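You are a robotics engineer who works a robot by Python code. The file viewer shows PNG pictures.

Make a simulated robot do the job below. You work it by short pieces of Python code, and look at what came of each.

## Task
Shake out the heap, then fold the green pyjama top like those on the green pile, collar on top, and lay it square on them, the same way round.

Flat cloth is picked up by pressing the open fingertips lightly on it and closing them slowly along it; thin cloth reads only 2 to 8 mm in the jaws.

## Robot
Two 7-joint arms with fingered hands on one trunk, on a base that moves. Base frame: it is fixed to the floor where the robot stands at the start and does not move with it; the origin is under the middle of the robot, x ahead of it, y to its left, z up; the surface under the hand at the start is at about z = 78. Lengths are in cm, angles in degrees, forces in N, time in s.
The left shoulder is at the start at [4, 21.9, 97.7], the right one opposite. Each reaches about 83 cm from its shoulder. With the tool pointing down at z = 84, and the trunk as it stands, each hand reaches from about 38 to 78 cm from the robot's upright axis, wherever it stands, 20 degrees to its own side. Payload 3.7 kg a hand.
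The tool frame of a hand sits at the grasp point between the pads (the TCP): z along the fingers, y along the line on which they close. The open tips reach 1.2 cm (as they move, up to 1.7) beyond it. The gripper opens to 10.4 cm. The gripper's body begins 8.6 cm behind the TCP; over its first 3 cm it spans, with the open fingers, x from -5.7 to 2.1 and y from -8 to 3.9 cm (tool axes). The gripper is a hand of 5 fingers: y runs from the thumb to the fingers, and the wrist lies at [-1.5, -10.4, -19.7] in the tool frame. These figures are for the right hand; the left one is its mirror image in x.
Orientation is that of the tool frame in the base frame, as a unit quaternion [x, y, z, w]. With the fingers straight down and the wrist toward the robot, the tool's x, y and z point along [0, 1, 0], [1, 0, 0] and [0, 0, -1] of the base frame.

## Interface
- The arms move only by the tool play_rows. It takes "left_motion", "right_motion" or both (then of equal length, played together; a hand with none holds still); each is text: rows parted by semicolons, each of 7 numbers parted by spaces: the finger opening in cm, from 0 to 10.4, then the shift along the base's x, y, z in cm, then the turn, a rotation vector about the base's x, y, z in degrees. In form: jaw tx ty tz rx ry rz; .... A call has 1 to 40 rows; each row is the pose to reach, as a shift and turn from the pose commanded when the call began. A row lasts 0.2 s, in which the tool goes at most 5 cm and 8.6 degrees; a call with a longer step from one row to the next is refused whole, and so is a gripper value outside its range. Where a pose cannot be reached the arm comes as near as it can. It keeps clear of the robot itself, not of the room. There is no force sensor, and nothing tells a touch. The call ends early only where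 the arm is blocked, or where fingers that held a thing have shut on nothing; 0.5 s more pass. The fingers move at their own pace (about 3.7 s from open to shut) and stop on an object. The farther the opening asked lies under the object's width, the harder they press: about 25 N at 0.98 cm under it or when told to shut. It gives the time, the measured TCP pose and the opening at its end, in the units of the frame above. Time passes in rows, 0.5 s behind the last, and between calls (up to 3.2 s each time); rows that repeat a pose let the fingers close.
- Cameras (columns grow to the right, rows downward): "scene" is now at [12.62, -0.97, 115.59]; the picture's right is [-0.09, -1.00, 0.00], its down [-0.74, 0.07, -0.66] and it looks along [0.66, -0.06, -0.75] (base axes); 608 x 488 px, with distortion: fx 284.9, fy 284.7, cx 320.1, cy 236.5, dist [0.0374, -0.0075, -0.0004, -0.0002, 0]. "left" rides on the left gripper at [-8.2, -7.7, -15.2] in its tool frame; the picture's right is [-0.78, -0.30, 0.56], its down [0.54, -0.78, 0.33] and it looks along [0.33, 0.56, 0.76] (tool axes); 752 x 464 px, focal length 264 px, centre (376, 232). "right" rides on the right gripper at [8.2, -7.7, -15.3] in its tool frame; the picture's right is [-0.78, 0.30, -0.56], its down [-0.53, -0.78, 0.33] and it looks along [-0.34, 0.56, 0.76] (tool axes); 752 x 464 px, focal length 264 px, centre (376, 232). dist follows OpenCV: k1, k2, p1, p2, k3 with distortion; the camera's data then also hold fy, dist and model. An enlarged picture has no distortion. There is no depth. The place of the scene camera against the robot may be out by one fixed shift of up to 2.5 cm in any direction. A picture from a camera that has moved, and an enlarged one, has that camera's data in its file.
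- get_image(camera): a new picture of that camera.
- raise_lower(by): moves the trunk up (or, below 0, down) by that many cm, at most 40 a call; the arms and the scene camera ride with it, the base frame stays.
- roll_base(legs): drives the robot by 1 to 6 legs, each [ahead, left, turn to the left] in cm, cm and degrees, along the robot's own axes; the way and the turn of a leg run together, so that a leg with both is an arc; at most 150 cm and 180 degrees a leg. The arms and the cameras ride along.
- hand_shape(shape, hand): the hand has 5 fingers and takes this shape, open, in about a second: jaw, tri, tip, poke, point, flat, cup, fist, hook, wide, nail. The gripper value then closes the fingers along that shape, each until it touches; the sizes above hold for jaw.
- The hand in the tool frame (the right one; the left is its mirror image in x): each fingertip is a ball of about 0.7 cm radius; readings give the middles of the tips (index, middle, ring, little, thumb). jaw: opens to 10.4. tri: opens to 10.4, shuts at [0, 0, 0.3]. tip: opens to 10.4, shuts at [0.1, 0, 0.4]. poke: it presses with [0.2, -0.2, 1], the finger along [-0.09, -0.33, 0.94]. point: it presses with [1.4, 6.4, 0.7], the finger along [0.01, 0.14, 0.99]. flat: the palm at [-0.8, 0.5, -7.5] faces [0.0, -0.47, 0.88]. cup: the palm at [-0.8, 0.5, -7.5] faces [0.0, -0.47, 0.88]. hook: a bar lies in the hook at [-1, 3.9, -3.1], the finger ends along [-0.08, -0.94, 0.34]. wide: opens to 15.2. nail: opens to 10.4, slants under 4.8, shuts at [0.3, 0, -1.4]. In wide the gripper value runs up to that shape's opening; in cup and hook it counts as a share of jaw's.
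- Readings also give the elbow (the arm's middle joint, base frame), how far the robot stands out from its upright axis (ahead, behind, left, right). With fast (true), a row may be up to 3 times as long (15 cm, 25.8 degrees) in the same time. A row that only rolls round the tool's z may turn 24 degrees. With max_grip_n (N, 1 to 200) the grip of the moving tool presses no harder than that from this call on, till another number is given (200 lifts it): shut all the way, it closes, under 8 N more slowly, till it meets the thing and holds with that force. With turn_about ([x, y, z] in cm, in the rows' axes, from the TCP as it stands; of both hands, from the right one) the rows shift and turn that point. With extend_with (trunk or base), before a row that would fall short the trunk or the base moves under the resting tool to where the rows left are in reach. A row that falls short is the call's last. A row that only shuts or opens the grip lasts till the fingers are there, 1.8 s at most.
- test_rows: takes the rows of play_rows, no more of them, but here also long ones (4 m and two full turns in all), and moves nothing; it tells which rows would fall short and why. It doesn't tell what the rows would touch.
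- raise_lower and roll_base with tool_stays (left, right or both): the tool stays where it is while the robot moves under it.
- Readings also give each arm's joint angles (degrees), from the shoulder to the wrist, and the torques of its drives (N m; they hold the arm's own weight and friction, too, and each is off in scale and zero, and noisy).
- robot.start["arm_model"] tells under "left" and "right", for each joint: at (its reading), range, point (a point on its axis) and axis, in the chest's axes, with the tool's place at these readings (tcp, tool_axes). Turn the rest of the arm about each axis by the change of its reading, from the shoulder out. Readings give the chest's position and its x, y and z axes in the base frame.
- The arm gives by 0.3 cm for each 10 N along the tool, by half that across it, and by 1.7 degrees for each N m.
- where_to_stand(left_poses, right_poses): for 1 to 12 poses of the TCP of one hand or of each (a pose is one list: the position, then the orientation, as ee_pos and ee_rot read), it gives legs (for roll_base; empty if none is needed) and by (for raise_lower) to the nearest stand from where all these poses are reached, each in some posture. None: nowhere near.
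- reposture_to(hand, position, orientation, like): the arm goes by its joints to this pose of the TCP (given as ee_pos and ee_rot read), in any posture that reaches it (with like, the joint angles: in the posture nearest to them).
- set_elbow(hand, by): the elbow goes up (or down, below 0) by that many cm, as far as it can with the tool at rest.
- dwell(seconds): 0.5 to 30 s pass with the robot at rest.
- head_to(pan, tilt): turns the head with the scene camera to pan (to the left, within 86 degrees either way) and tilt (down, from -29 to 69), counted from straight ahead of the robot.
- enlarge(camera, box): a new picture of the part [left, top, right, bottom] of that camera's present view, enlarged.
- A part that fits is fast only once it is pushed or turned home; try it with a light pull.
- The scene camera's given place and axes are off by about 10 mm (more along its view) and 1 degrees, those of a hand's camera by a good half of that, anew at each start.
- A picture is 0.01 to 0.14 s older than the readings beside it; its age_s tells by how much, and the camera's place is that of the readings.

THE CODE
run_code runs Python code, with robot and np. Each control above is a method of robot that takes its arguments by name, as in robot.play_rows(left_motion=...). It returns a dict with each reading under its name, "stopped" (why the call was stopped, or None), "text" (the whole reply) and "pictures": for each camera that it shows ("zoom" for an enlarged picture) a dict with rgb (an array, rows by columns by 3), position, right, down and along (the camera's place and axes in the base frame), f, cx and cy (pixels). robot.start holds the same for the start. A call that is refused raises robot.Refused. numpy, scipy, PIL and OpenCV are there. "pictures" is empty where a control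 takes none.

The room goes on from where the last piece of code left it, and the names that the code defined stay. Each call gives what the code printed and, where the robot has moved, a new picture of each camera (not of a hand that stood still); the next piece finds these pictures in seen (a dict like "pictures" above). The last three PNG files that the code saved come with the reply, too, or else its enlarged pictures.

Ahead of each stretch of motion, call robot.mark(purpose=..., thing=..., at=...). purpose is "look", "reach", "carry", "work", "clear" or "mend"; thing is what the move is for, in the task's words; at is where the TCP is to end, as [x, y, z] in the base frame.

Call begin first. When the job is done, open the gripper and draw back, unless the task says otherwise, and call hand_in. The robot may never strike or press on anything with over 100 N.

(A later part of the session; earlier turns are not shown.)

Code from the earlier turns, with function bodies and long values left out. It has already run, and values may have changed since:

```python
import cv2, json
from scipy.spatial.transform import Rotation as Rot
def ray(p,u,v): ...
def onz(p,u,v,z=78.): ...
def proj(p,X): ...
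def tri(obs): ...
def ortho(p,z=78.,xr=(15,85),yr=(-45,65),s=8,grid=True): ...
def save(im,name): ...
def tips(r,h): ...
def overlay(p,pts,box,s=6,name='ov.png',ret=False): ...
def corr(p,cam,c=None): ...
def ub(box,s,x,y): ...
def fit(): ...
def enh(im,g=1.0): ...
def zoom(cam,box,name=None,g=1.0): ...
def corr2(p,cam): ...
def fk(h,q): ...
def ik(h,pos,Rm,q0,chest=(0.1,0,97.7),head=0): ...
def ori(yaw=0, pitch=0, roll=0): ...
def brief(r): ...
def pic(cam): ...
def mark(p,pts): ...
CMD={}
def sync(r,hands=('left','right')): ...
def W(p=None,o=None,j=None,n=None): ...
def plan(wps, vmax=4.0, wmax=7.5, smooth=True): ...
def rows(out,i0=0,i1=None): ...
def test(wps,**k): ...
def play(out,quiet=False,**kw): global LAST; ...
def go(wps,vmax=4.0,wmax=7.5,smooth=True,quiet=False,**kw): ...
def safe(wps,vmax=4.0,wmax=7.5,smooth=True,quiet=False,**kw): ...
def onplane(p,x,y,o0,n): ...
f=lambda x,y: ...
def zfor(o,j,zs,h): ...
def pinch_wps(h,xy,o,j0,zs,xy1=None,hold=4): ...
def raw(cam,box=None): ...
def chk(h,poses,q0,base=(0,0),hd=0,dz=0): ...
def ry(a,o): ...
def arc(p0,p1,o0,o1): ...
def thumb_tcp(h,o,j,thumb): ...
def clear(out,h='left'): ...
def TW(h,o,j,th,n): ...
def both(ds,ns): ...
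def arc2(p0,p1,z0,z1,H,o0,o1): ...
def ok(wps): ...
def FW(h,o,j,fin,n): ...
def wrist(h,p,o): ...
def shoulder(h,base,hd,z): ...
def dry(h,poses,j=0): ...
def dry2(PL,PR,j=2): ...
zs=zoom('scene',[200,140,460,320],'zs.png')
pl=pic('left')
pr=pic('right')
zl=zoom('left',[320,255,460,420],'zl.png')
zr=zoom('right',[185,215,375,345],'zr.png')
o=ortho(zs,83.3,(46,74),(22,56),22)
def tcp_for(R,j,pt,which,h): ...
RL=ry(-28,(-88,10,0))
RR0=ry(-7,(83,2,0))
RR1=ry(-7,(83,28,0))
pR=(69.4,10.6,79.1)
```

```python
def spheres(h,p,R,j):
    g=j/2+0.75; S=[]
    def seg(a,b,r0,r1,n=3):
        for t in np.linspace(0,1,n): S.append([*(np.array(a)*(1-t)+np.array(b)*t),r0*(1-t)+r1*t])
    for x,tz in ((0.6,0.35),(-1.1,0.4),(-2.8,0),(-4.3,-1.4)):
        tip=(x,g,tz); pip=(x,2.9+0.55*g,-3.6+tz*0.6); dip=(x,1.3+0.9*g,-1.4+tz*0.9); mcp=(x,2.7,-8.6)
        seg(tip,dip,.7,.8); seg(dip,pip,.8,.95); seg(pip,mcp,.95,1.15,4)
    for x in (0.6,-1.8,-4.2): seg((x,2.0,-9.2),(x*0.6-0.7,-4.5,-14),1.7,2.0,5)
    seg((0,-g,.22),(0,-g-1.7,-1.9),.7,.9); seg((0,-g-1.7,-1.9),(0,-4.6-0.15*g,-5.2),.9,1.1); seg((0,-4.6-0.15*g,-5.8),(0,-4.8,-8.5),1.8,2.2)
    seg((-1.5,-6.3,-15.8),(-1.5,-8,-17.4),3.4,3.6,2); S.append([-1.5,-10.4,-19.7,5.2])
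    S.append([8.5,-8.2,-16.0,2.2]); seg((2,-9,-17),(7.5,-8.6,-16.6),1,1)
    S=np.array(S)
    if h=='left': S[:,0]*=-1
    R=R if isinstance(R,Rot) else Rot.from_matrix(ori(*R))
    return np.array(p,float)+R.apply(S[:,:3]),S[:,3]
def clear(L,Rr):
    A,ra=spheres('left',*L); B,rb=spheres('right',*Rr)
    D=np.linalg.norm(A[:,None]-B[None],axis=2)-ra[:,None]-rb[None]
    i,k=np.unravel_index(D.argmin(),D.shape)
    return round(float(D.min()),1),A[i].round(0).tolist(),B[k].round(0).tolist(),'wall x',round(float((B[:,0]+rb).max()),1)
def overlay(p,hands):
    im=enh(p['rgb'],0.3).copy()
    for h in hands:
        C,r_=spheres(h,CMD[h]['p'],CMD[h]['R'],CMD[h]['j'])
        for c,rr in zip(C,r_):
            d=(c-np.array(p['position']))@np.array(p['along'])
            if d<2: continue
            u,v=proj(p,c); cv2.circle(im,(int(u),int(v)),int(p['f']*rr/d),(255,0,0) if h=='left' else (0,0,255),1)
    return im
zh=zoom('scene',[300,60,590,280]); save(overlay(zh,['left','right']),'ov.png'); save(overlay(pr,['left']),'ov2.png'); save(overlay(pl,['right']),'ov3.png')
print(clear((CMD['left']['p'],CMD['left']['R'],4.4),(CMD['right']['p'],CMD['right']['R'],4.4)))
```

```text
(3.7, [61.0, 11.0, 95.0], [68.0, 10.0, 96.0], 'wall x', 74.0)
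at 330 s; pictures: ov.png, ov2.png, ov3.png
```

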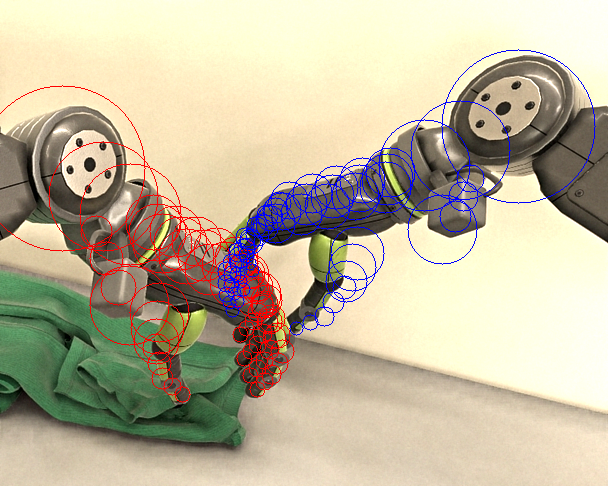

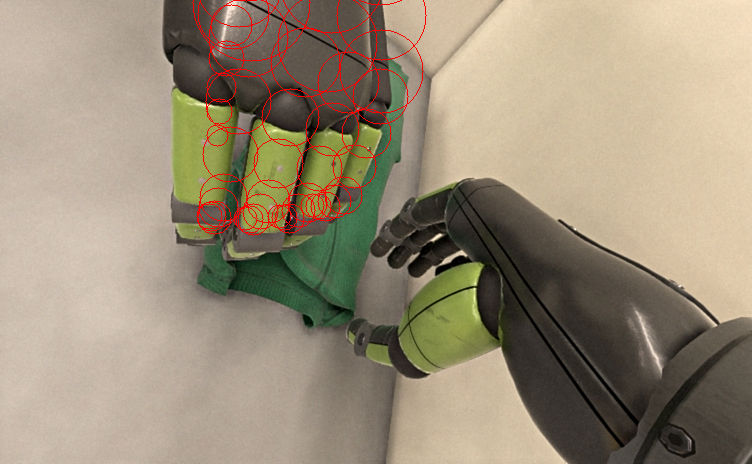

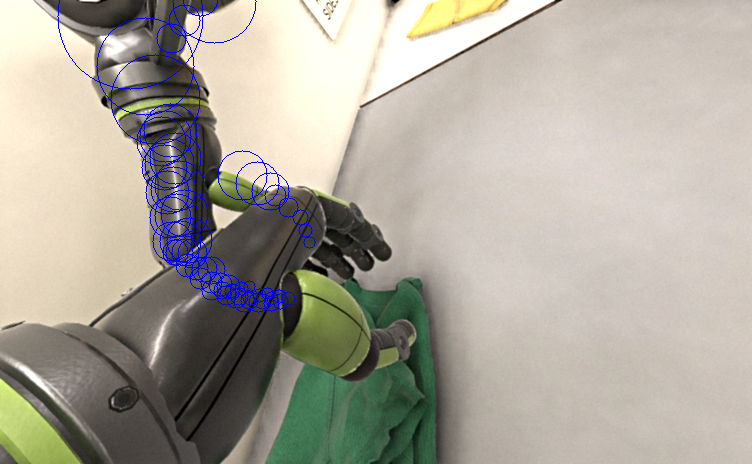

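```python
for lean,yl,pit in [(-28,-88,10),(-35,-88,10),(-30,-75,12),(-35,-75,12)]:
    RL=ry(lean,(yl,pit,0)); pL=tcp_for(RL,4.0,(61.2,11.4,79.6),'thumb','left')
    for RR1 in (ry(-7,(83,28,0)),ry(0,(80,30,0)),ry(0,(85,35,0))):
        print(lean,yl,clear((pL,RL,4.0),((69.4,10.6,79.2),RR1,0.8)))
print('pinch')
for x in (57,59.3):
  for lean,yl in [(-10,-75),(-20,-80)]:
    RL=ry(lean,(yl,0,0)); print(x,lean,clear(((x,9,79.8),RL,4.6),((69.4,10.6,79.2),ry(0,(80,30,0)),0.8)))
print('wait',clear(((53,15,86),ry(-25,(-80,10,0)),4.2),((69.3,9.1,79),ry(-5,(84,2,0)),4.9)))
```

```text
-28 -88 (2.4, [63.0, 5.0, 86.0], [67.0, 6.0, 88.0], 'wall x', 74.2)
-28 -88 (2.7, [64.0, 6.0, 84.0], [68.0, 3.0, 83.0], 'wall x', 74.7)
-28 -88 (3.3, [63.0, 5.0, 86.0], [69.0, 5.0, 88.0], 'wall x', 75.0)
-35 -88 (3.0, [63.0, 6.0, 84.0], [68.0, 2.0, 84.0], 'wall x', 74.2)
-35 -88 (3.2, [63.0, 6.0, 84.0], [68.0, 3.0, 83.0], 'wall x', 74.7)
-35 -88 (3.9, [63.0, 6.0, 84.0], [68.0, 7.0, 88.0], 'wall x', 75.0)
-30 -75 (1.5, [64.0, 7.0, 87.0], [67.0, 6.0, 88.0], 'wall x', 74.2)
-30 -75 (2.3, [64.0, 7.0, 87.0], [68.0, 6.0, 88.0], 'wall x', 74.7)
-30 -75 (2.3, [64.0, 7.0, 86.0], [68.0, 7.0, 88.0], 'wall x', 75.0)
-35 -75 (1.9, [63.0, 7.0, 86.0], [67.0, 6.0, 88.0], 'wall x', 74.2)
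-35 -75 (2.7, [63.0, 7.0, 86.0], [68.0, 6.0, 88.0], 'wall x', 74.7)
-35 -75 (2.8, [64.0, 7.0, 86.0], [68.0, 7.0, 88.0], 'wall x', 75.0)
pinch
57 -10 (4.2, [61.0, 6.0, 85.0], [68.0, 2.0, 84.0], 'wall x', 74.7)
57 -20 (5.0, [61.0, 6.0, 84.0], [68.0, 2.0, 84.0], 'wall x', 74.7)
59.3 -10 (2.3, [64.0, 6.0, 85.0], [68.0, 2.0, 84.0], 'wall x', 74.7)
59.3 -20 (3.0, [63.0, 6.0, 84.0], [68.0, 2.0, 84.0], 'wall x', 74.7)
wait (8.3, [55.0, 12.0, 93.0], [59.0, 1.0, 94.0], 'wall x', 74.6)
at 330 s; pictures: none, as the robot has not moved
```

```python
RL=ry(-30,(-88,10,0)); RR0=ry(-4,(85,4,0))
def zforR(R,j,zs,h):
    s=1 if h=='right' else -1; g=j/2+0.75
    T=np.array([[0.6*s,g,0.35],[-1.1*s,g,0.38],[-2.8*s,g,0],[0,-g,0.25]])
    return zs+0.7-R.apply(T)[:,2].min()
robot.mark(purpose='reach',thing='green pyjama top (far shoulder)',at=[69.1,9,79])
wl=[W((55,13,86.5),ry(-18,(-76,9,0)),4.2,4),W((55,13,86),RL,4.0,4)]
wr=[W((69.0,9.0,84),RR0,5.0,4),W((69.1,8.95,zforR(RR0,5,77.75,'right')),RR0,5.0,4)]
r=safe({'left':wl,'right':wr},max_grip_n=8)
print(CMD['right']['p']); print(tips(r,'right').round(2))
zr=zoom('right',[220,190,440,400],'zr.png')
```

```text
t 333.0 stopped None
left [54.98, 13.04, 85.97] [0.962, -0.005, 0.26, 0.089] gap 4.03 q [82.4, 10.4, -82.6, 79.0, 110.6, -46.1, -74.2] tq [16.67, 0.14, 7.6, 1.55, 0.37, 0.93, 0.14]
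right [69.09, 8.99, 79.25] [0.041, 0.998, 0.036, 0.037] gap 4.86 q [70.5, 52.3, -68.7, 76.4, 99.8, -57.0, -41.7] tq [12.02, 2.01, 4.01, 1.42, 0.04, 0.4, -0.04]
[4.9, 3.43, 103.73] [4.62, 3.41, 29.9]
err {'left': 0.05, 'right': 0.31}
[69.1   8.95 78.94]
[[68.76 12.16 79.05]
 [70.41 12.09 79.05]
 [72.08 12.04 79.73]
 [73.56 11.93 81.02]
 [68.86  5.76 78.74]]
at 333 s; pictures: scene, right, left, zr.png
```

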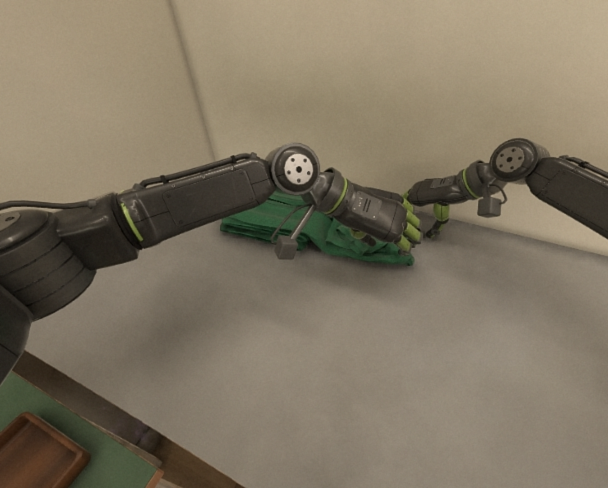

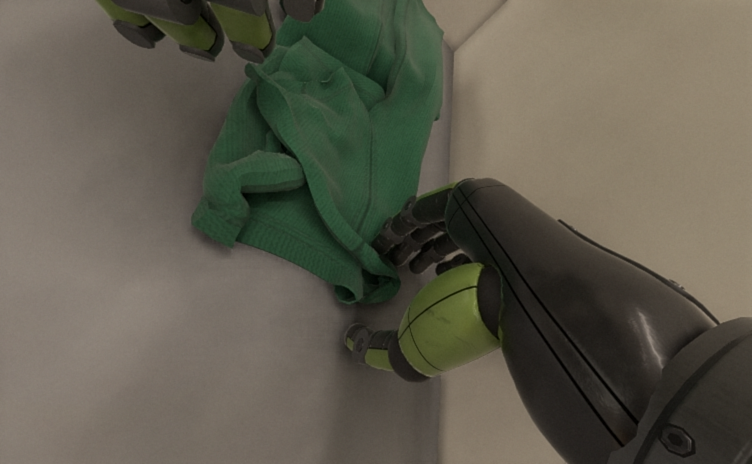

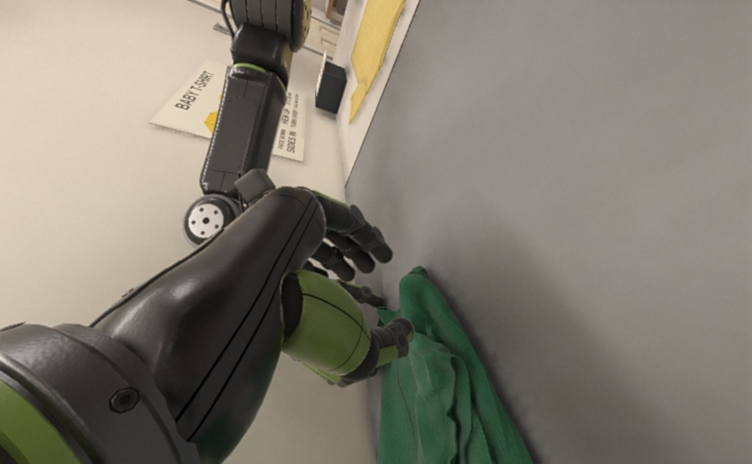

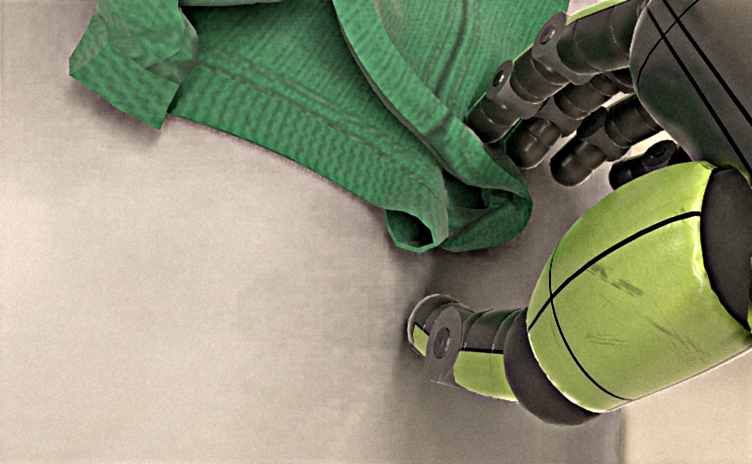

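```python
zr0=zoom('right',[170,50,350,260],'zr0.png')
RR1=ry(0,(83,28,0))
z1=zforR(RR0,1.0,77.85,'right')
wr=[W((69.15,10.7,z1),RR0,1.4,7),W(j=0,n=1),W(n=4),W((69.2,10.6,79.6),RR1,None,4)]
r=safe({'right':wr},max_grip_n=8)
print(tips(r,'right').round(2))
zr=zoom('right',[170,130,450,400],'zr.png')
```

```text
t 337.1 stopped None
left [55.03, 13.11, 85.89] [0.962, -0.005, 0.26, 0.089] gap 4.03 q [82.3, 10.6, -82.7, 79.2, 110.5, -46.1, -74.2] tq [16.56, -0.7, 7.67, 1.38, 0.44, 0.87, 0.07]
right [69.17, 10.65, 79.55] [0.06, 0.968, 0.242, 0.016] gap 0.99 q [53.8, 54.5, -54.1, 75.4, 122.9, -44.7, -62.8] tq [14.04, 5.4, 6.16, 3.08, 0.68, 0.45, 0.07]
[5.01, 3.41, 103.78] [4.62, 3.41, 29.9]
err {'right': 0.08}
[[68.67 11.69 79.76]
 [70.34 11.54 79.73]
 [72.11 10.91 79.86]
 [73.52 10.19 80.97]
 [68.91 10.06 79.13]]
at 337 s; pictures: scene, right, zr0.png, zr.png
```

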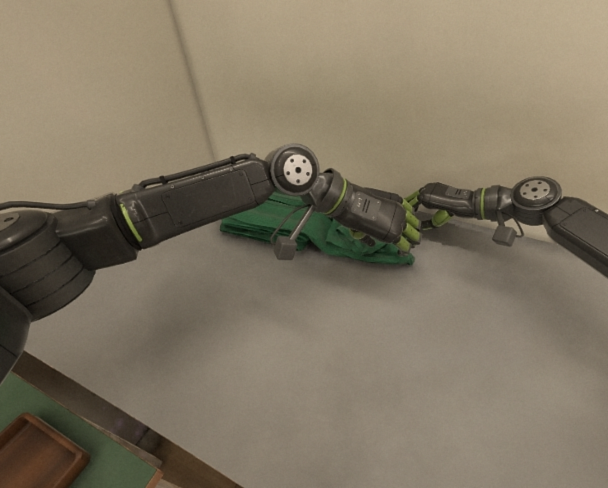

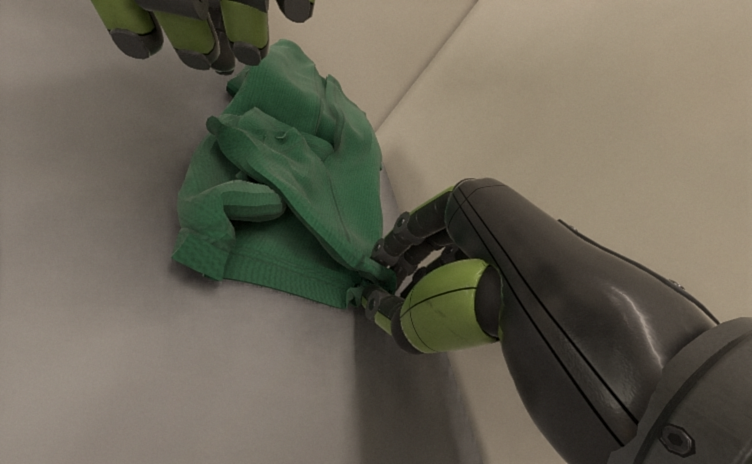

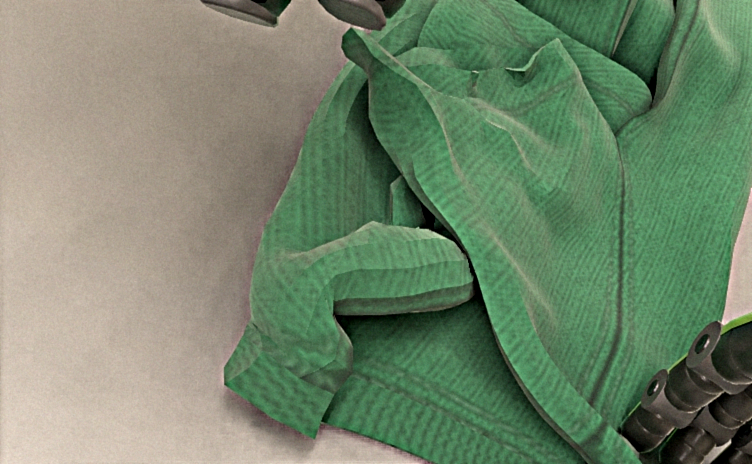

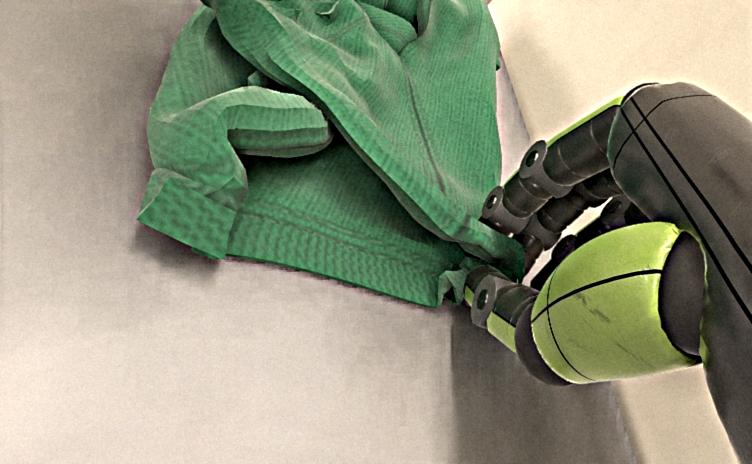

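```python
for nm,a,b in [('corner',(225,383),(139,218)),('necktip',(315,439),(222,259)),('roll start low',(336,314),(236,152)),('roll start top',(331,280),(228,112)),('junction',(473,290),(332,137)),('ridge top',(373,222),(247,86)),('collar seam',(250,322),(155,169))]:
    print(nm,tri([(zr0,*a),(zr,*b)]))
pl=pic('left'); zl=zoom('left',[360,250,520,464],'zl.png')
zs=zoom('scene',[320,200,460,290],'zs.png')
```

```text
corner (array([58.2 ,  7.19, 78.42]), [0.14, 0.14])
necktip (array([60.33,  6.91, 78.44]), [0.1, 0.1])
roll start low (array([59.26,  9.27, 79.9 ]), [0.13, 0.13])
roll start top (array([58.72,  9.28, 80.97]), [0.02, 0.02])
junction (array([61.65, 12.12, 80.03]), [0.04, 0.04])
ridge top (array([58.66, 11.91, 80.3 ]), [0.0, 0.0])
collar seam (array([57.85,  8.69, 78.65]), [0.11, 0.11])
at 337 s; pictures: zl.png, zs.png
```

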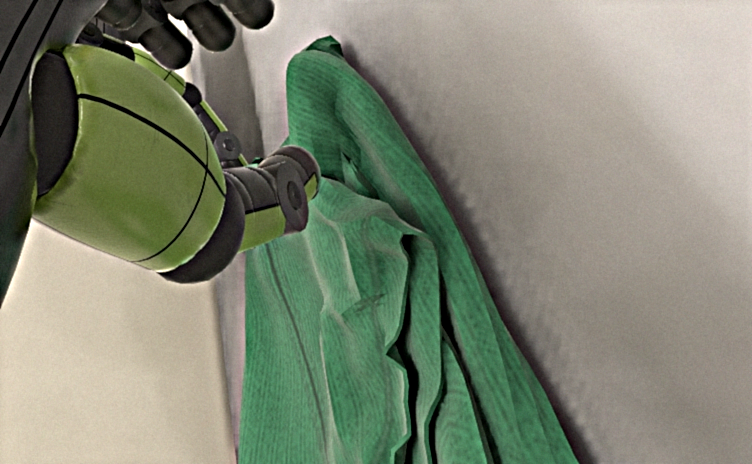

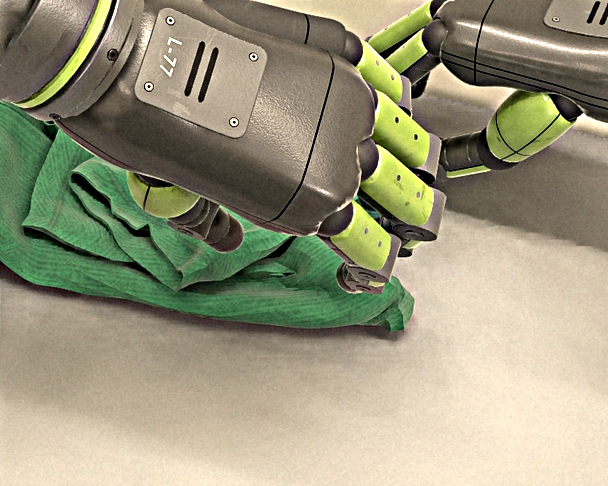

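```python
RL=ry(-30,(-88,8,0)); j=5.6
T=lambda pt,n: W(tcp_for(RL,j,pt,'thumb','left'),RL,j,n)
wl=[T((60.3,12.3,84.5),4),T((61.0,11.6,82.2),2),T((60.3,11.5,79.55),4),T((56.8,11.0,79.55),7)]
for w in wl: print(clear((w['p'],RL,j),(CMD['right']['p'],CMD['right']['R'],1.0)))
C,r_=spheres('left',wl[-1]['p'],RL,j); print('lowest',np.sort(C[:,2]-r_)[:4].round(2))
assert min(clear((w['p'],RL,j),(CMD['right']['p'],CMD['right']['R'],1.0))[0] for w in wl)>1.7
robot.mark(purpose='work',thing='green pyjama top (square the near shoulder)',at=[float(x) for x in wl[-1]['p']])
r=safe({'left':wl},max_grip_n=8)
print(tips(r,'left').round(2))
zr=zoom('right',[130,100,410,370],'zr.png'); zl=zoom('left',[340,230,520,440],'zl.png')
```

```text
(2.9, [63.0, 6.0, 89.0], [68.0, 6.0, 89.0], 'wall x', 74.8)
(2.6, [64.0, 5.0, 87.0], [68.0, 2.0, 85.0], 'wall x', 74.8)
(2.9, [63.0, 5.0, 84.0], [68.0, 3.0, 84.0], 'wall x', 74.8)
(4.1, [58.0, 3.0, 87.0], [59.0, -3.0, 90.0], 'wall x', 74.8)
lowest [78.85 79.42 79.54 80.05]
t 341.0 stopped None
left [56.62, 7.69, 80.26] [0.963, -0.001, 0.261, 0.071] gap 5.59 q [78.7, 1.3, -87.6, 72.8, 104.0, -39.9, -71.4] tq [14.15, -1.86, 5.7, 2.13, 0.64, 0.06, 0.38]
right [69.1, 10.72, 79.58] [0.06, 0.968, 0.242, 0.016] gap 0.95 q [53.9, 54.5, -54.1, 75.5, 122.8, -44.7, -62.6] tq [13.62, 5.57, 6.53, 3.06, 0.65, 0.67, 0.01]
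[5.0, 3.38, 103.74] [4.62, 3.41, 29.9]
err {'left': 0.19}
[[56.12  4.19 80.11]
 [57.7   4.21 80.98]
 [58.96  4.16 82.14]
 [59.66  4.2  83.98]
 [56.97 11.14 79.6 ]]
at 341 s; pictures: scene, left, zr.png, zl.png
```

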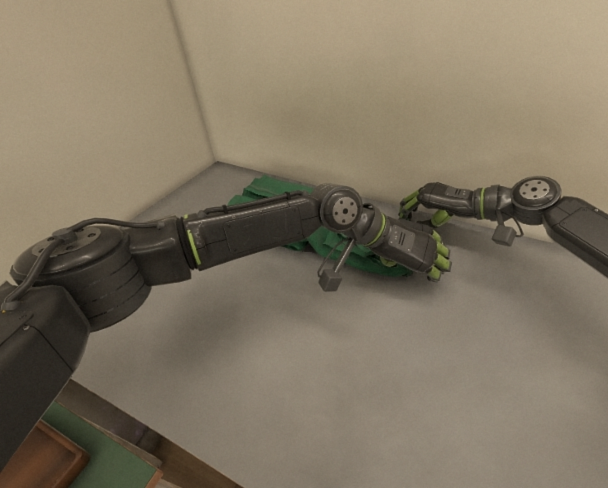

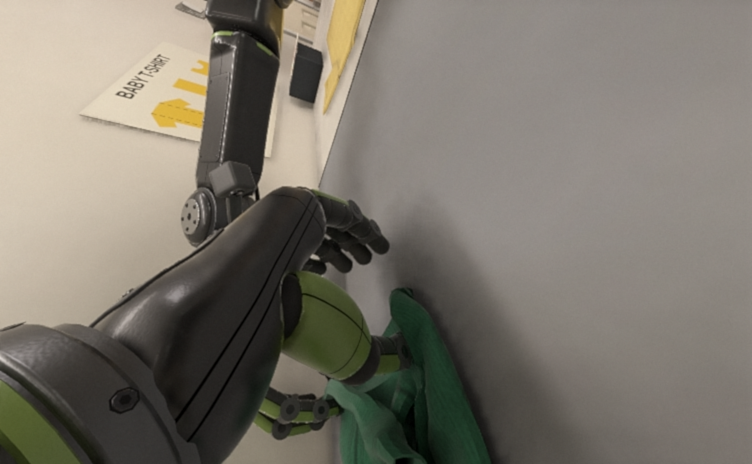

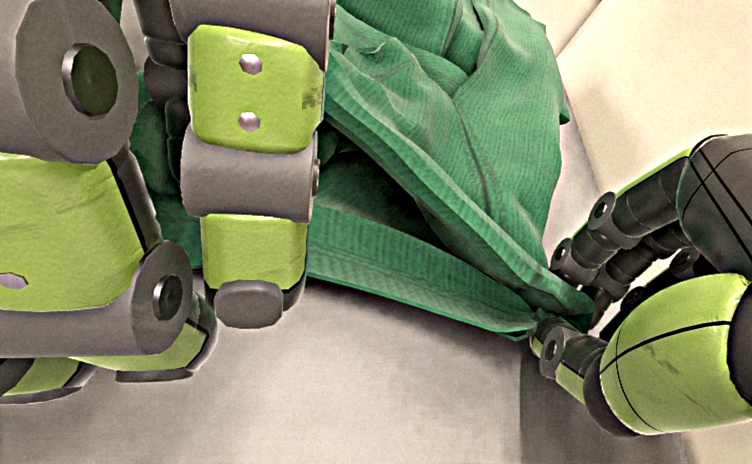

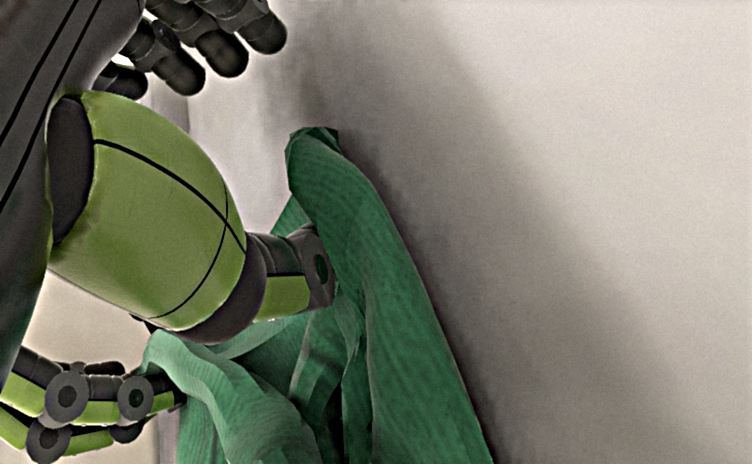

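```python
for uv in [(336,128),(338,150),(375,190),(410,255),(450,350),(492,460),(290,135),(290,190)]: print(uv,[onz(zl,*uv,z).round(1) for z in (78.8,79.5,80.3)])
for uv in [(530,338),(420,305),(310,278)]: print('R',uv,onz(zr,*uv,78.3).round(1))
zs=zoom('scene',[300,200,460,310],'zs.png'); zl2=zoom('left',[370,275,470,400],'zl2.png',1.5)
```

```text
(336, 128) [array([55.7,  8.2, 78.8]), array([54.8,  8.8, 79.5]), array([53.7,  9.5, 80.3])]
(338, 150) [array([55.9,  8.8, 78.8]), array([55. ,  9.4, 79.5]), array([53.9, 10. , 80.3])]
(375, 190) [array([54.8, 10.6, 78.8]), array([53.9, 11. , 79.5]), array([52.9, 11.5, 80.3])]
(410, 255) [array([54.3, 12.5, 78.8]), array([53.5, 12.8, 79.5]), array([52.5, 13.1, 80.3])]
(450, 350) [array([54.1, 14.6, 78.8]), array([53.2, 14.8, 79.5]), array([52.3, 14.9, 80.3])]
(492, 460) [array([54. , 16.6, 78.8]), array([53.2, 16.6, 79.5]), array([52.2, 16.5, 80.3])]
(290, 135) [array([58.4,  6.9, 78.8]), array([57.3,  7.5, 79.5]), array([56. ,  8.3, 80.3])]
(290, 190) [array([59.3,  8.5, 78.8]), array([58.1,  9.1, 79.5]), array([56.7,  9.7, 80.3])]
R (530, 338) [68.6  9.9 78.3]
R (420, 305) [63.9  9.2 78.3]
R (310, 278) [60.4  8.4 78.3]
at 341 s; pictures: zs.png, zl2.png
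```

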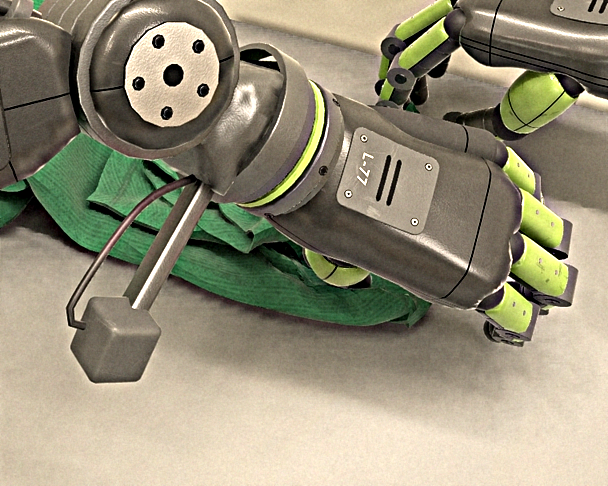

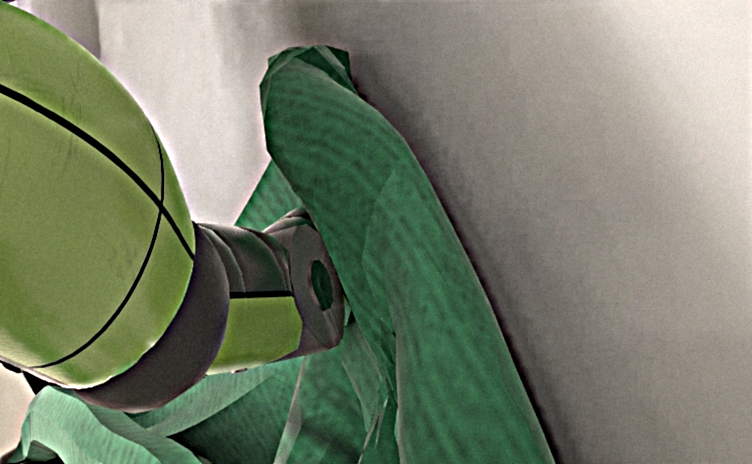

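```python
RL2=ry(-12,(-80,4,0))
wl=[T((56.6,11.0,81.5),3),W((55.0,11.5,86),RL2,4.6,4)]
robot.mark(purpose='reach',thing='green pyjama top (near shoulder)',at=[55,11.5,86])
r=safe({'left':wl},max_grip_n=8)
zr=zoom('right',[130,100,410,370],'zr.png'); zl=zoom('left',[320,230,500,420],'zl.png')
```

```text
t 343.0 stopped None
left [55.06, 11.58, 85.9] [0.99, 0.083, 0.107, 0.046] gap 4.52 q [88.3, 1.6, -86.0, 67.6, 113.2, -55.7, -56.1] tq [16.72, -0.29, 7.32, 0.59, 0.44, 0.85, 0.01]
right [69.14, 10.7, 79.58] [0.06, 0.968, 0.242, 0.016] gap 0.95 q [53.9, 54.5, -54.1, 75.6, 122.8, -44.6, -62.5] tq [12.92, 5.38, 6.04, 3.38, 0.77, 0.47, 0.03]
[5.01, 3.38, 103.74] [4.62, 3.41, 29.9]
err {'left': 0.14}
at 343 s; pictures: scene, left, zr.png, zl.png
```

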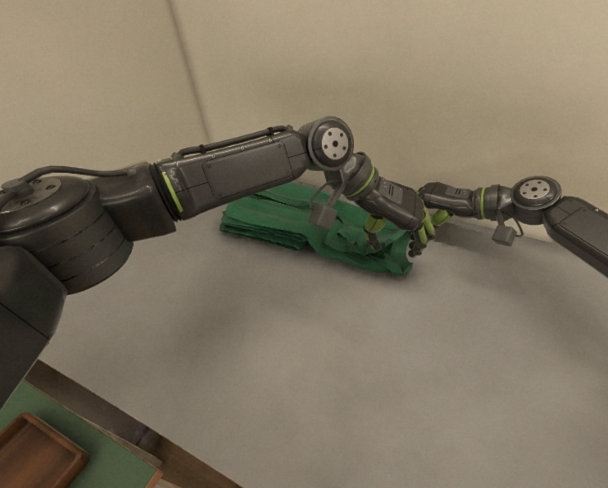

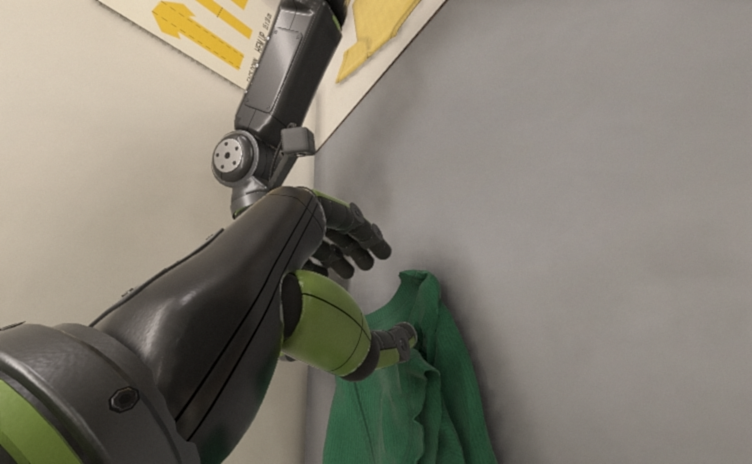

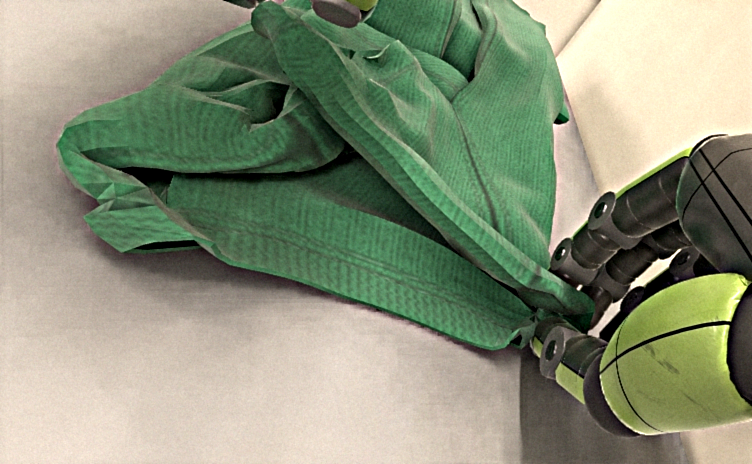

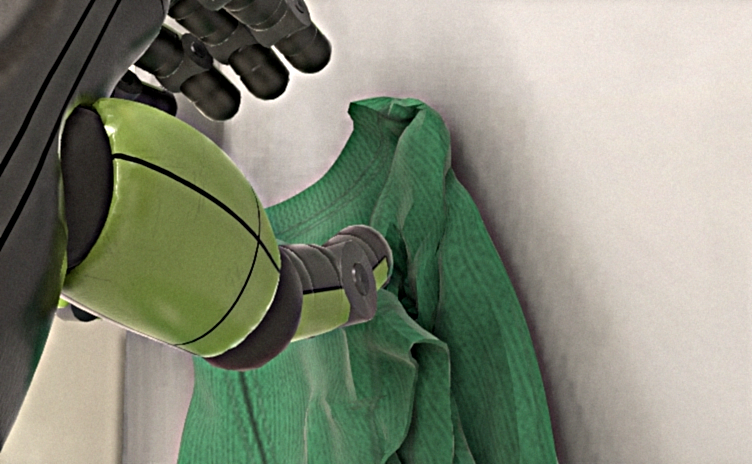

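```python
print('neck tip',tri([(zl,350,104),(zr,126,252)]),tri([(zl,380,98),(zr,85,218)]))
print('corner',tri([(zl,435,112),(zr,57,147)]))
for nm,uv in dict(tip=(350,104),sh=(400,99),corner=(435,112),cr1=(450,165),cr2=(490,230),cr3=(540,360),cr4=(556,460),flapedge1=(398,150),flapedge2=(372,215),neckmid=(300,190)).items(): print('L',nm,[onz(zl,*uv,z).round(1) for z in (78.8,79.8,80.8)])
for nm,uv in dict(tip=(126,252),sh=(85,218),corner=(57,147),fl1=(120,166),fl2=(220,172),junction=(345,155),farneck=(500,348)).items(): print('R',nm,[onz(zr,*uv,z).round(1) for z in (78.2,79.2,80.2)])
zs=zoom('scene',[290,195,450,305],'zs.png')
```

```text
neck tip (array([57.85,  6.93, 79.47]), [1.1, 1.1]) (array([56.68,  7.29, 79.29]), [0.86, 0.86])
corner (array([54.89,  8.84, 79.  ]), [0.52, 0.52])
L tip [array([59.5,  7. , 78.8]), array([58.7,  7.6, 79.8]), array([57.8,  8.1, 80.8])]
L sh [array([56.9,  7.9, 78.8]), array([56.2,  8.4, 79.8]), array([55.5,  8.9, 80.8])]
L corner [array([55.5,  9. , 78.8]), array([54.9,  9.5, 79.8]), array([54.2,  9.9, 80.8])]
L cr1 [array([55.4, 11.1, 78.8]), array([54.8, 11.4, 79.8]), array([54.2, 11.8, 80.8])]
L cr2 [array([54.5, 13.6, 78.8]), array([53.9, 13.8, 79.8]), array([53.4, 14.1, 80.8])]
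L cr3 [array([54.1, 17.4, 78.8]), array([53.5, 17.5, 79.8]), array([52.9, 17.5, 80.8])]
L cr4 [array([54.4, 19.8, 78.8]), array([53.8, 19.7, 79.8]), array([53.3, 19.6, 80.8])]
L flapedge1 [array([57.5,  9.8, 78.8]), array([56.8, 10.2, 79.8]), array([56. , 10.6, 80.8])]
L flapedge2 [array([59.4, 11.8, 78.8]), array([58.5, 12.1, 79.8]), array([57.7, 12.4, 80.8])]
L neckmid [array([63.1,  9.6, 78.8]), array([62.1, 10.1, 79.8]), array([61.1, 10.5, 80.8])]
R tip [array([56.8,  7.1, 78.2]), array([57. ,  6.2, 79.2]), array([57.3,  5.4, 80.2])]
R sh [array([55.7,  7.5, 78.2]), array([56.1,  6.7, 79.2]), array([56.4,  5.8, 80.2])]
R corner [array([54.1,  9.2, 78.2]), array([54.6,  8.2, 79.2]), array([55.1,  7.2, 80.2])]
R fl1 [array([55.3,  9.5, 78.2]), array([55.7,  8.5, 79.2]), array([56. ,  7.4, 80.2])]
R fl2 [array([57. , 11. , 78.2]), array([57.2,  9.8, 79.2]), array([57.4,  8.6, 80.2])]
R junction [array([59.6, 15.2, 78.2]), array([59.6, 13.6, 79.2]), array([59.6, 12.1, 80.2])]
R farneck [array([67.2,  8.9, 78.2]), array([66.5,  7.9, 79.2]), array([65.8,  6.9, 80.2])]
at 343 s; pictures: zs.png
```

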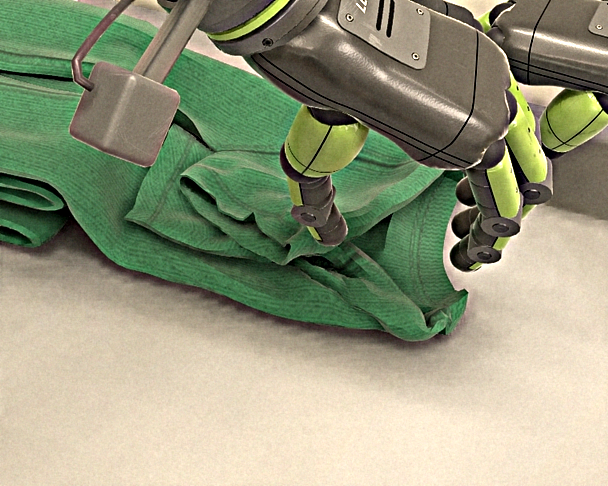

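```python
RL3=ry(-8,(-83,-1,0))
z0=zforR(RL3,5.0,78.38,'left'); z1=zforR(RL3,1.0,78.38,'left')
print(clear(((56.8,9.4,z0),RL3,5),(CMD['right']['p'],CMD['right']['R'],1.0)),z0,z1)
r=safe({'left':[W((56.6,9.6,83),RL3,5.0,3),W((56.8,9.4,z0),RL3,5.0,3)]},max_grip_n=8)
print(tips(r,'left').round(2))
zl=zoom('left',[320,200,500,400],'zl.png')
```

```text
(4.6, [61.0, 5.0, 85.0], [68.0, 2.0, 85.0], 'wall x', 74.8) 79.5105797560489 79.50993133681621
t 344.7 stopped None
left [56.77, 9.45, 79.86] [0.995, 0.063, 0.071, -0.006] gap 4.9 q [85.1, -10.5, -90.2, 50.0, 113.4, -60.2, -62.6] tq [13.91, -0.35, 3.29, 0.06, -0.06, 0.33, 0.02]
right [69.08, 10.72, 79.64] [0.06, 0.968, 0.242, 0.016] gap 0.95 q [53.9, 54.4, -54.2, 75.4, 122.7, -44.7, -62.6] tq [13.53, 4.96, 6.37, 2.94, 0.81, 0.4, 0.01]
[4.91, 3.33, 103.75] [4.62, 3.41, 29.9]
err {'left': 0.35}
[[56.59  6.29 79.43]
 [58.29  6.47 79.63]
 [59.96  6.51 80.26]
 [61.29  6.56 81.63]
 [56.4  12.69 79.52]]
at 345 s; pictures: scene, left, zl.png
```

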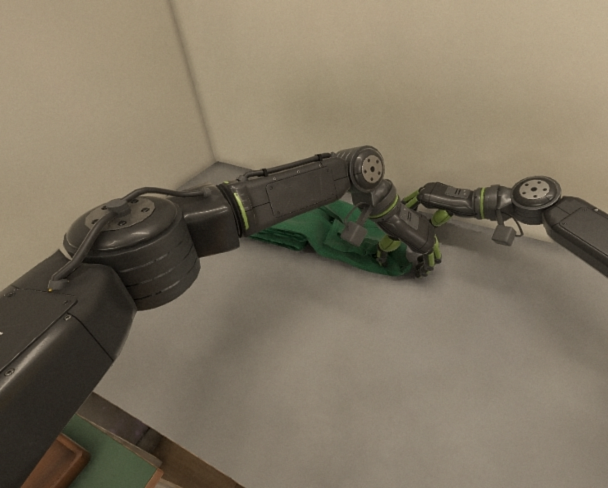

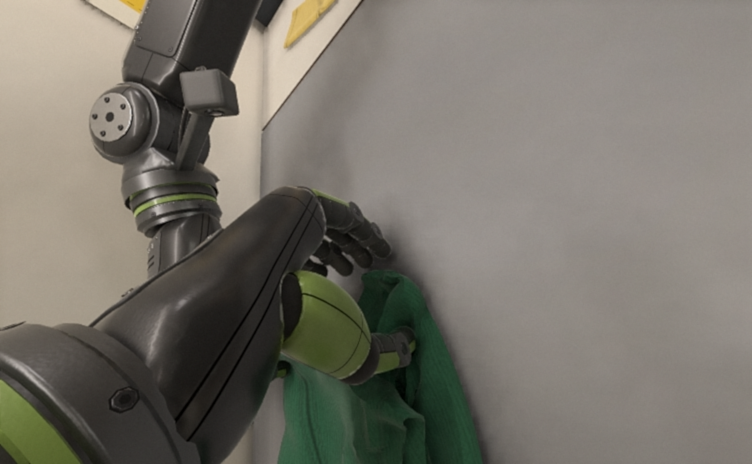

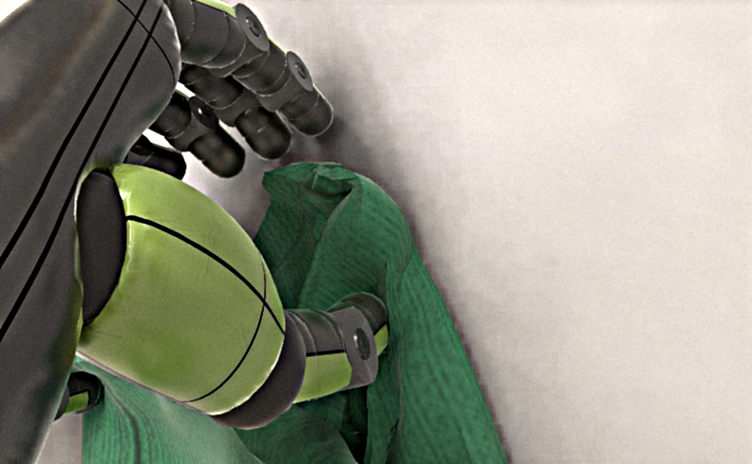

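```python
wl=[W((56.6,11.0,z1+0.08),RL3,1.4,7),W(j=0,n=1),W(n=4),W((56.5,12.3,84.5),ry(-10,(-82,1,0)),None,4)]
wr=[W(n=7),W(n=1),W(n=4),W((69.0,12.0,84.2),(83,26,0),None,4)]
r=safe({'left':wl,'right':wr},max_grip_n=8)
zl=zoom('left',[300,200,520,420],'zl.png'); zr=zoom('right',[130,130,450,400],'zr.png'); zs=zoom('scene',[270,170,460,305],'zs.png')
```

```text
t 348.6 stopped None
left [56.5, 12.42, 84.46] [0.994, 0.068, 0.088, 0.015] gap 0.76 q [88.6, -3.5, -87.2, 57.1, 115.2, -61.2, -61.7] tq [17.48, 0.3, 6.84, 0.79, 0.53, 0.73, 0.06]
right [68.91, 12.12, 84.26] [0.058, 0.972, 0.228, 0.016] gap 0.95 q [62.5, 55.2, -58.8, 78.6, 118.4, -45.8, -52.6] tq [13.35, 3.61, 6.8, 2.36, 0.67, 0.71, 0.0]
[5.01, 3.37, 103.78] [4.62, 3.41, 29.9]
err {'left': 0.13, 'right': 0.16}
at 349 s; pictures: scene, right, left, zl.png, zr.png, zs.png
```

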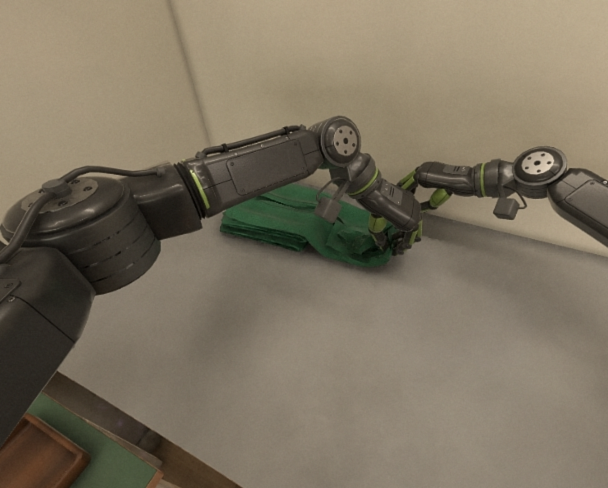

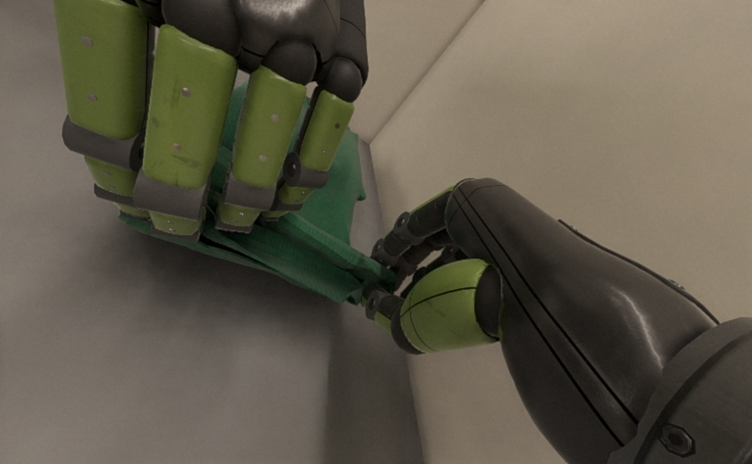

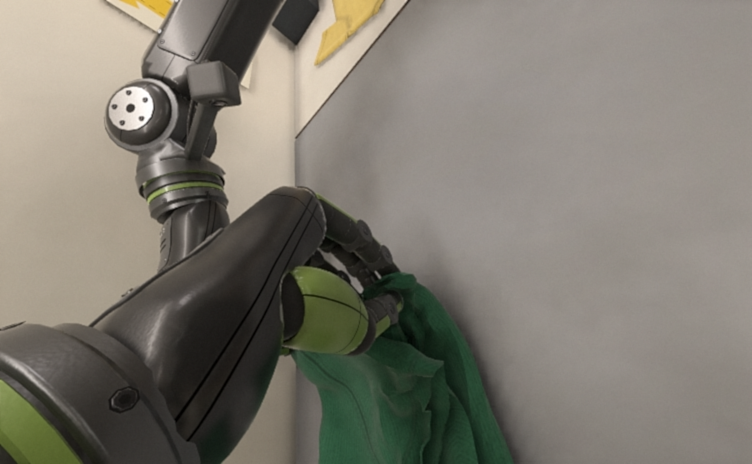

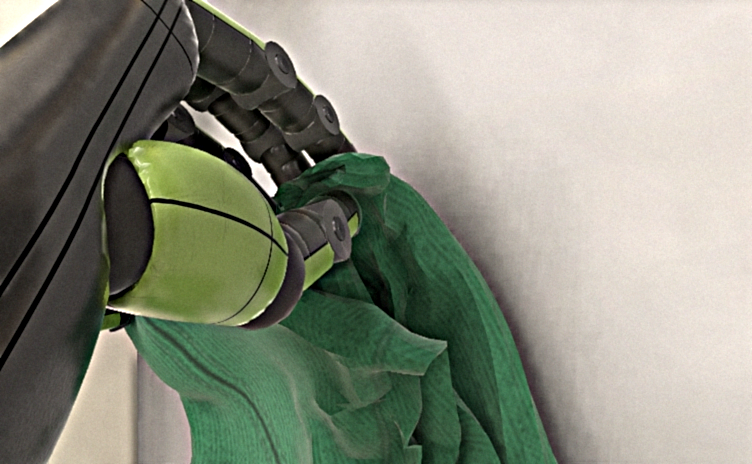

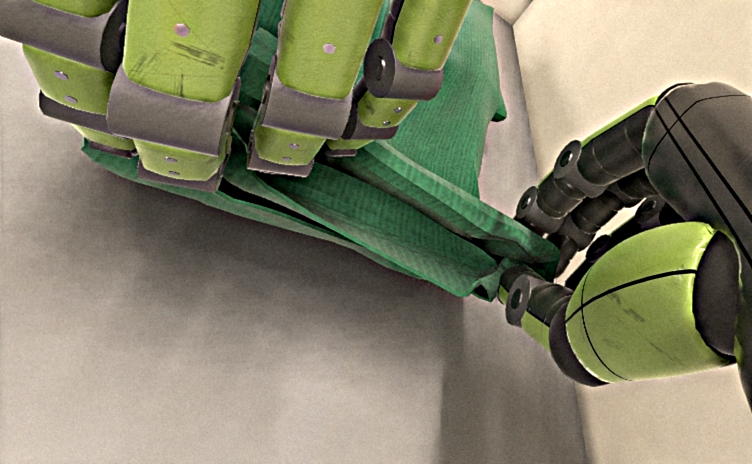

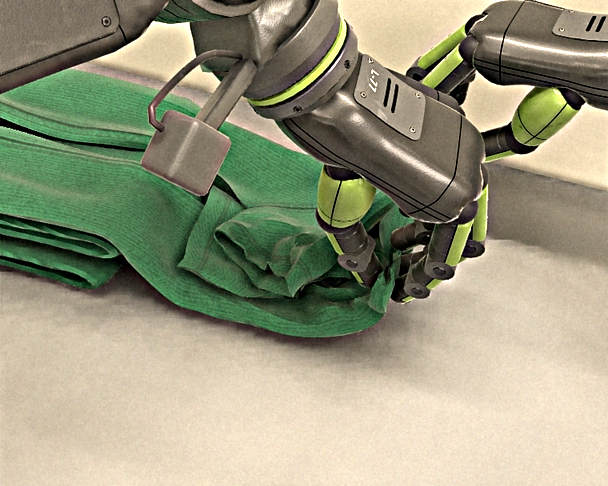

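```python
wl=[W((56.3,16.3,92.3),ry(-13,(-81,2,0)),None,4),W((55.9,24.5,98.3),ry(-16,(-80,3,0)),None,4),W((55.3,33,98.6),ry(-19,(-78,4,0)),None,4),W((54.8,39.8,95),ry(-21,(-77,4,0)),None,4)]
wr=[W((68.7,16.3,91.8),(82,26,0),None,4),W((68.2,24.7,97.8),(81,27,0),None,4),W((67.6,33.4,98.1),(80,28,0),None,4),W((67.1,40.3,94.5),(79,29,0),None,4)]
wl2=[W((54.5,43.6,90.5),ry(-22,(-76,4,0)),None,3),W((54.35,45.0,86.8),ry(-22,(-76,4,0)),None,4)]
wr2=[W((66.8,44.2,90),(78,30,0),None,3),W((66.6,45.7,86.3),(78,31,0),None,4)]
print(ok({'left':wl+wl2,'right':wr+wr2}))
for a,b in zip(wl+wl2,wr+wr2): print(clear((a['p'],a['o'],0.8),(b['p'],b['o'],0.9)))
robot.mark(purpose='work',thing='green pyjama top (fold in half on the pile, collar on top)',at=[54.35,45,86.8])
r=safe({'left':wl,'right':wr},max_grip_n=8)
zs=zoom('scene',[180,90,420,290],'zs.png')
```

```text
['every row is in reach']
(5.7, [60.0, 14.0, 99.0], [68.0, 14.0, 101.0], 'wall x', 74.2)
(5.8, [59.0, 22.0, 104.0], [67.0, 22.0, 107.0], 'wall x', 73.7)
(5.9, [58.0, 31.0, 105.0], [67.0, 31.0, 107.0], 'wall x', 73.0)
(6.0, [58.0, 38.0, 101.0], [66.0, 38.0, 104.0], 'wall x', 72.5)
(5.9, [57.0, 42.0, 97.0], [66.0, 42.0, 99.0], 'wall x', 72.1)
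(5.8, [57.0, 43.0, 93.0], [65.0, 43.0, 95.0], 'wall x', 71.9)
t 353.4 stopped None
left [54.83, 39.96, 94.96] [0.976, 0.105, 0.185, 0.055] gap 0.72 q [92.3, 22.3, -74.0, 50.3, 122.9, -78.0, -86.7] tq [19.03, 0.14, 6.08, 1.14, 0.74, 0.53, 0.06]
right [67.01, 40.53, 94.45] [0.091, 0.964, 0.248, 0.027] gap 0.95 q [85.2, 12.7, -68.8, 46.2, 99.3, -39.3, -29.7] tq [19.02, 0.75, 5.01, 2.99, 0.42, 0.94, 0.02]
[4.96, 3.64, 103.75] [4.62, 3.41, 29.9]
err {'left': 0.17, 'right': 0.25}
at 353 s; pictures: scene, right, left, zs.png
```

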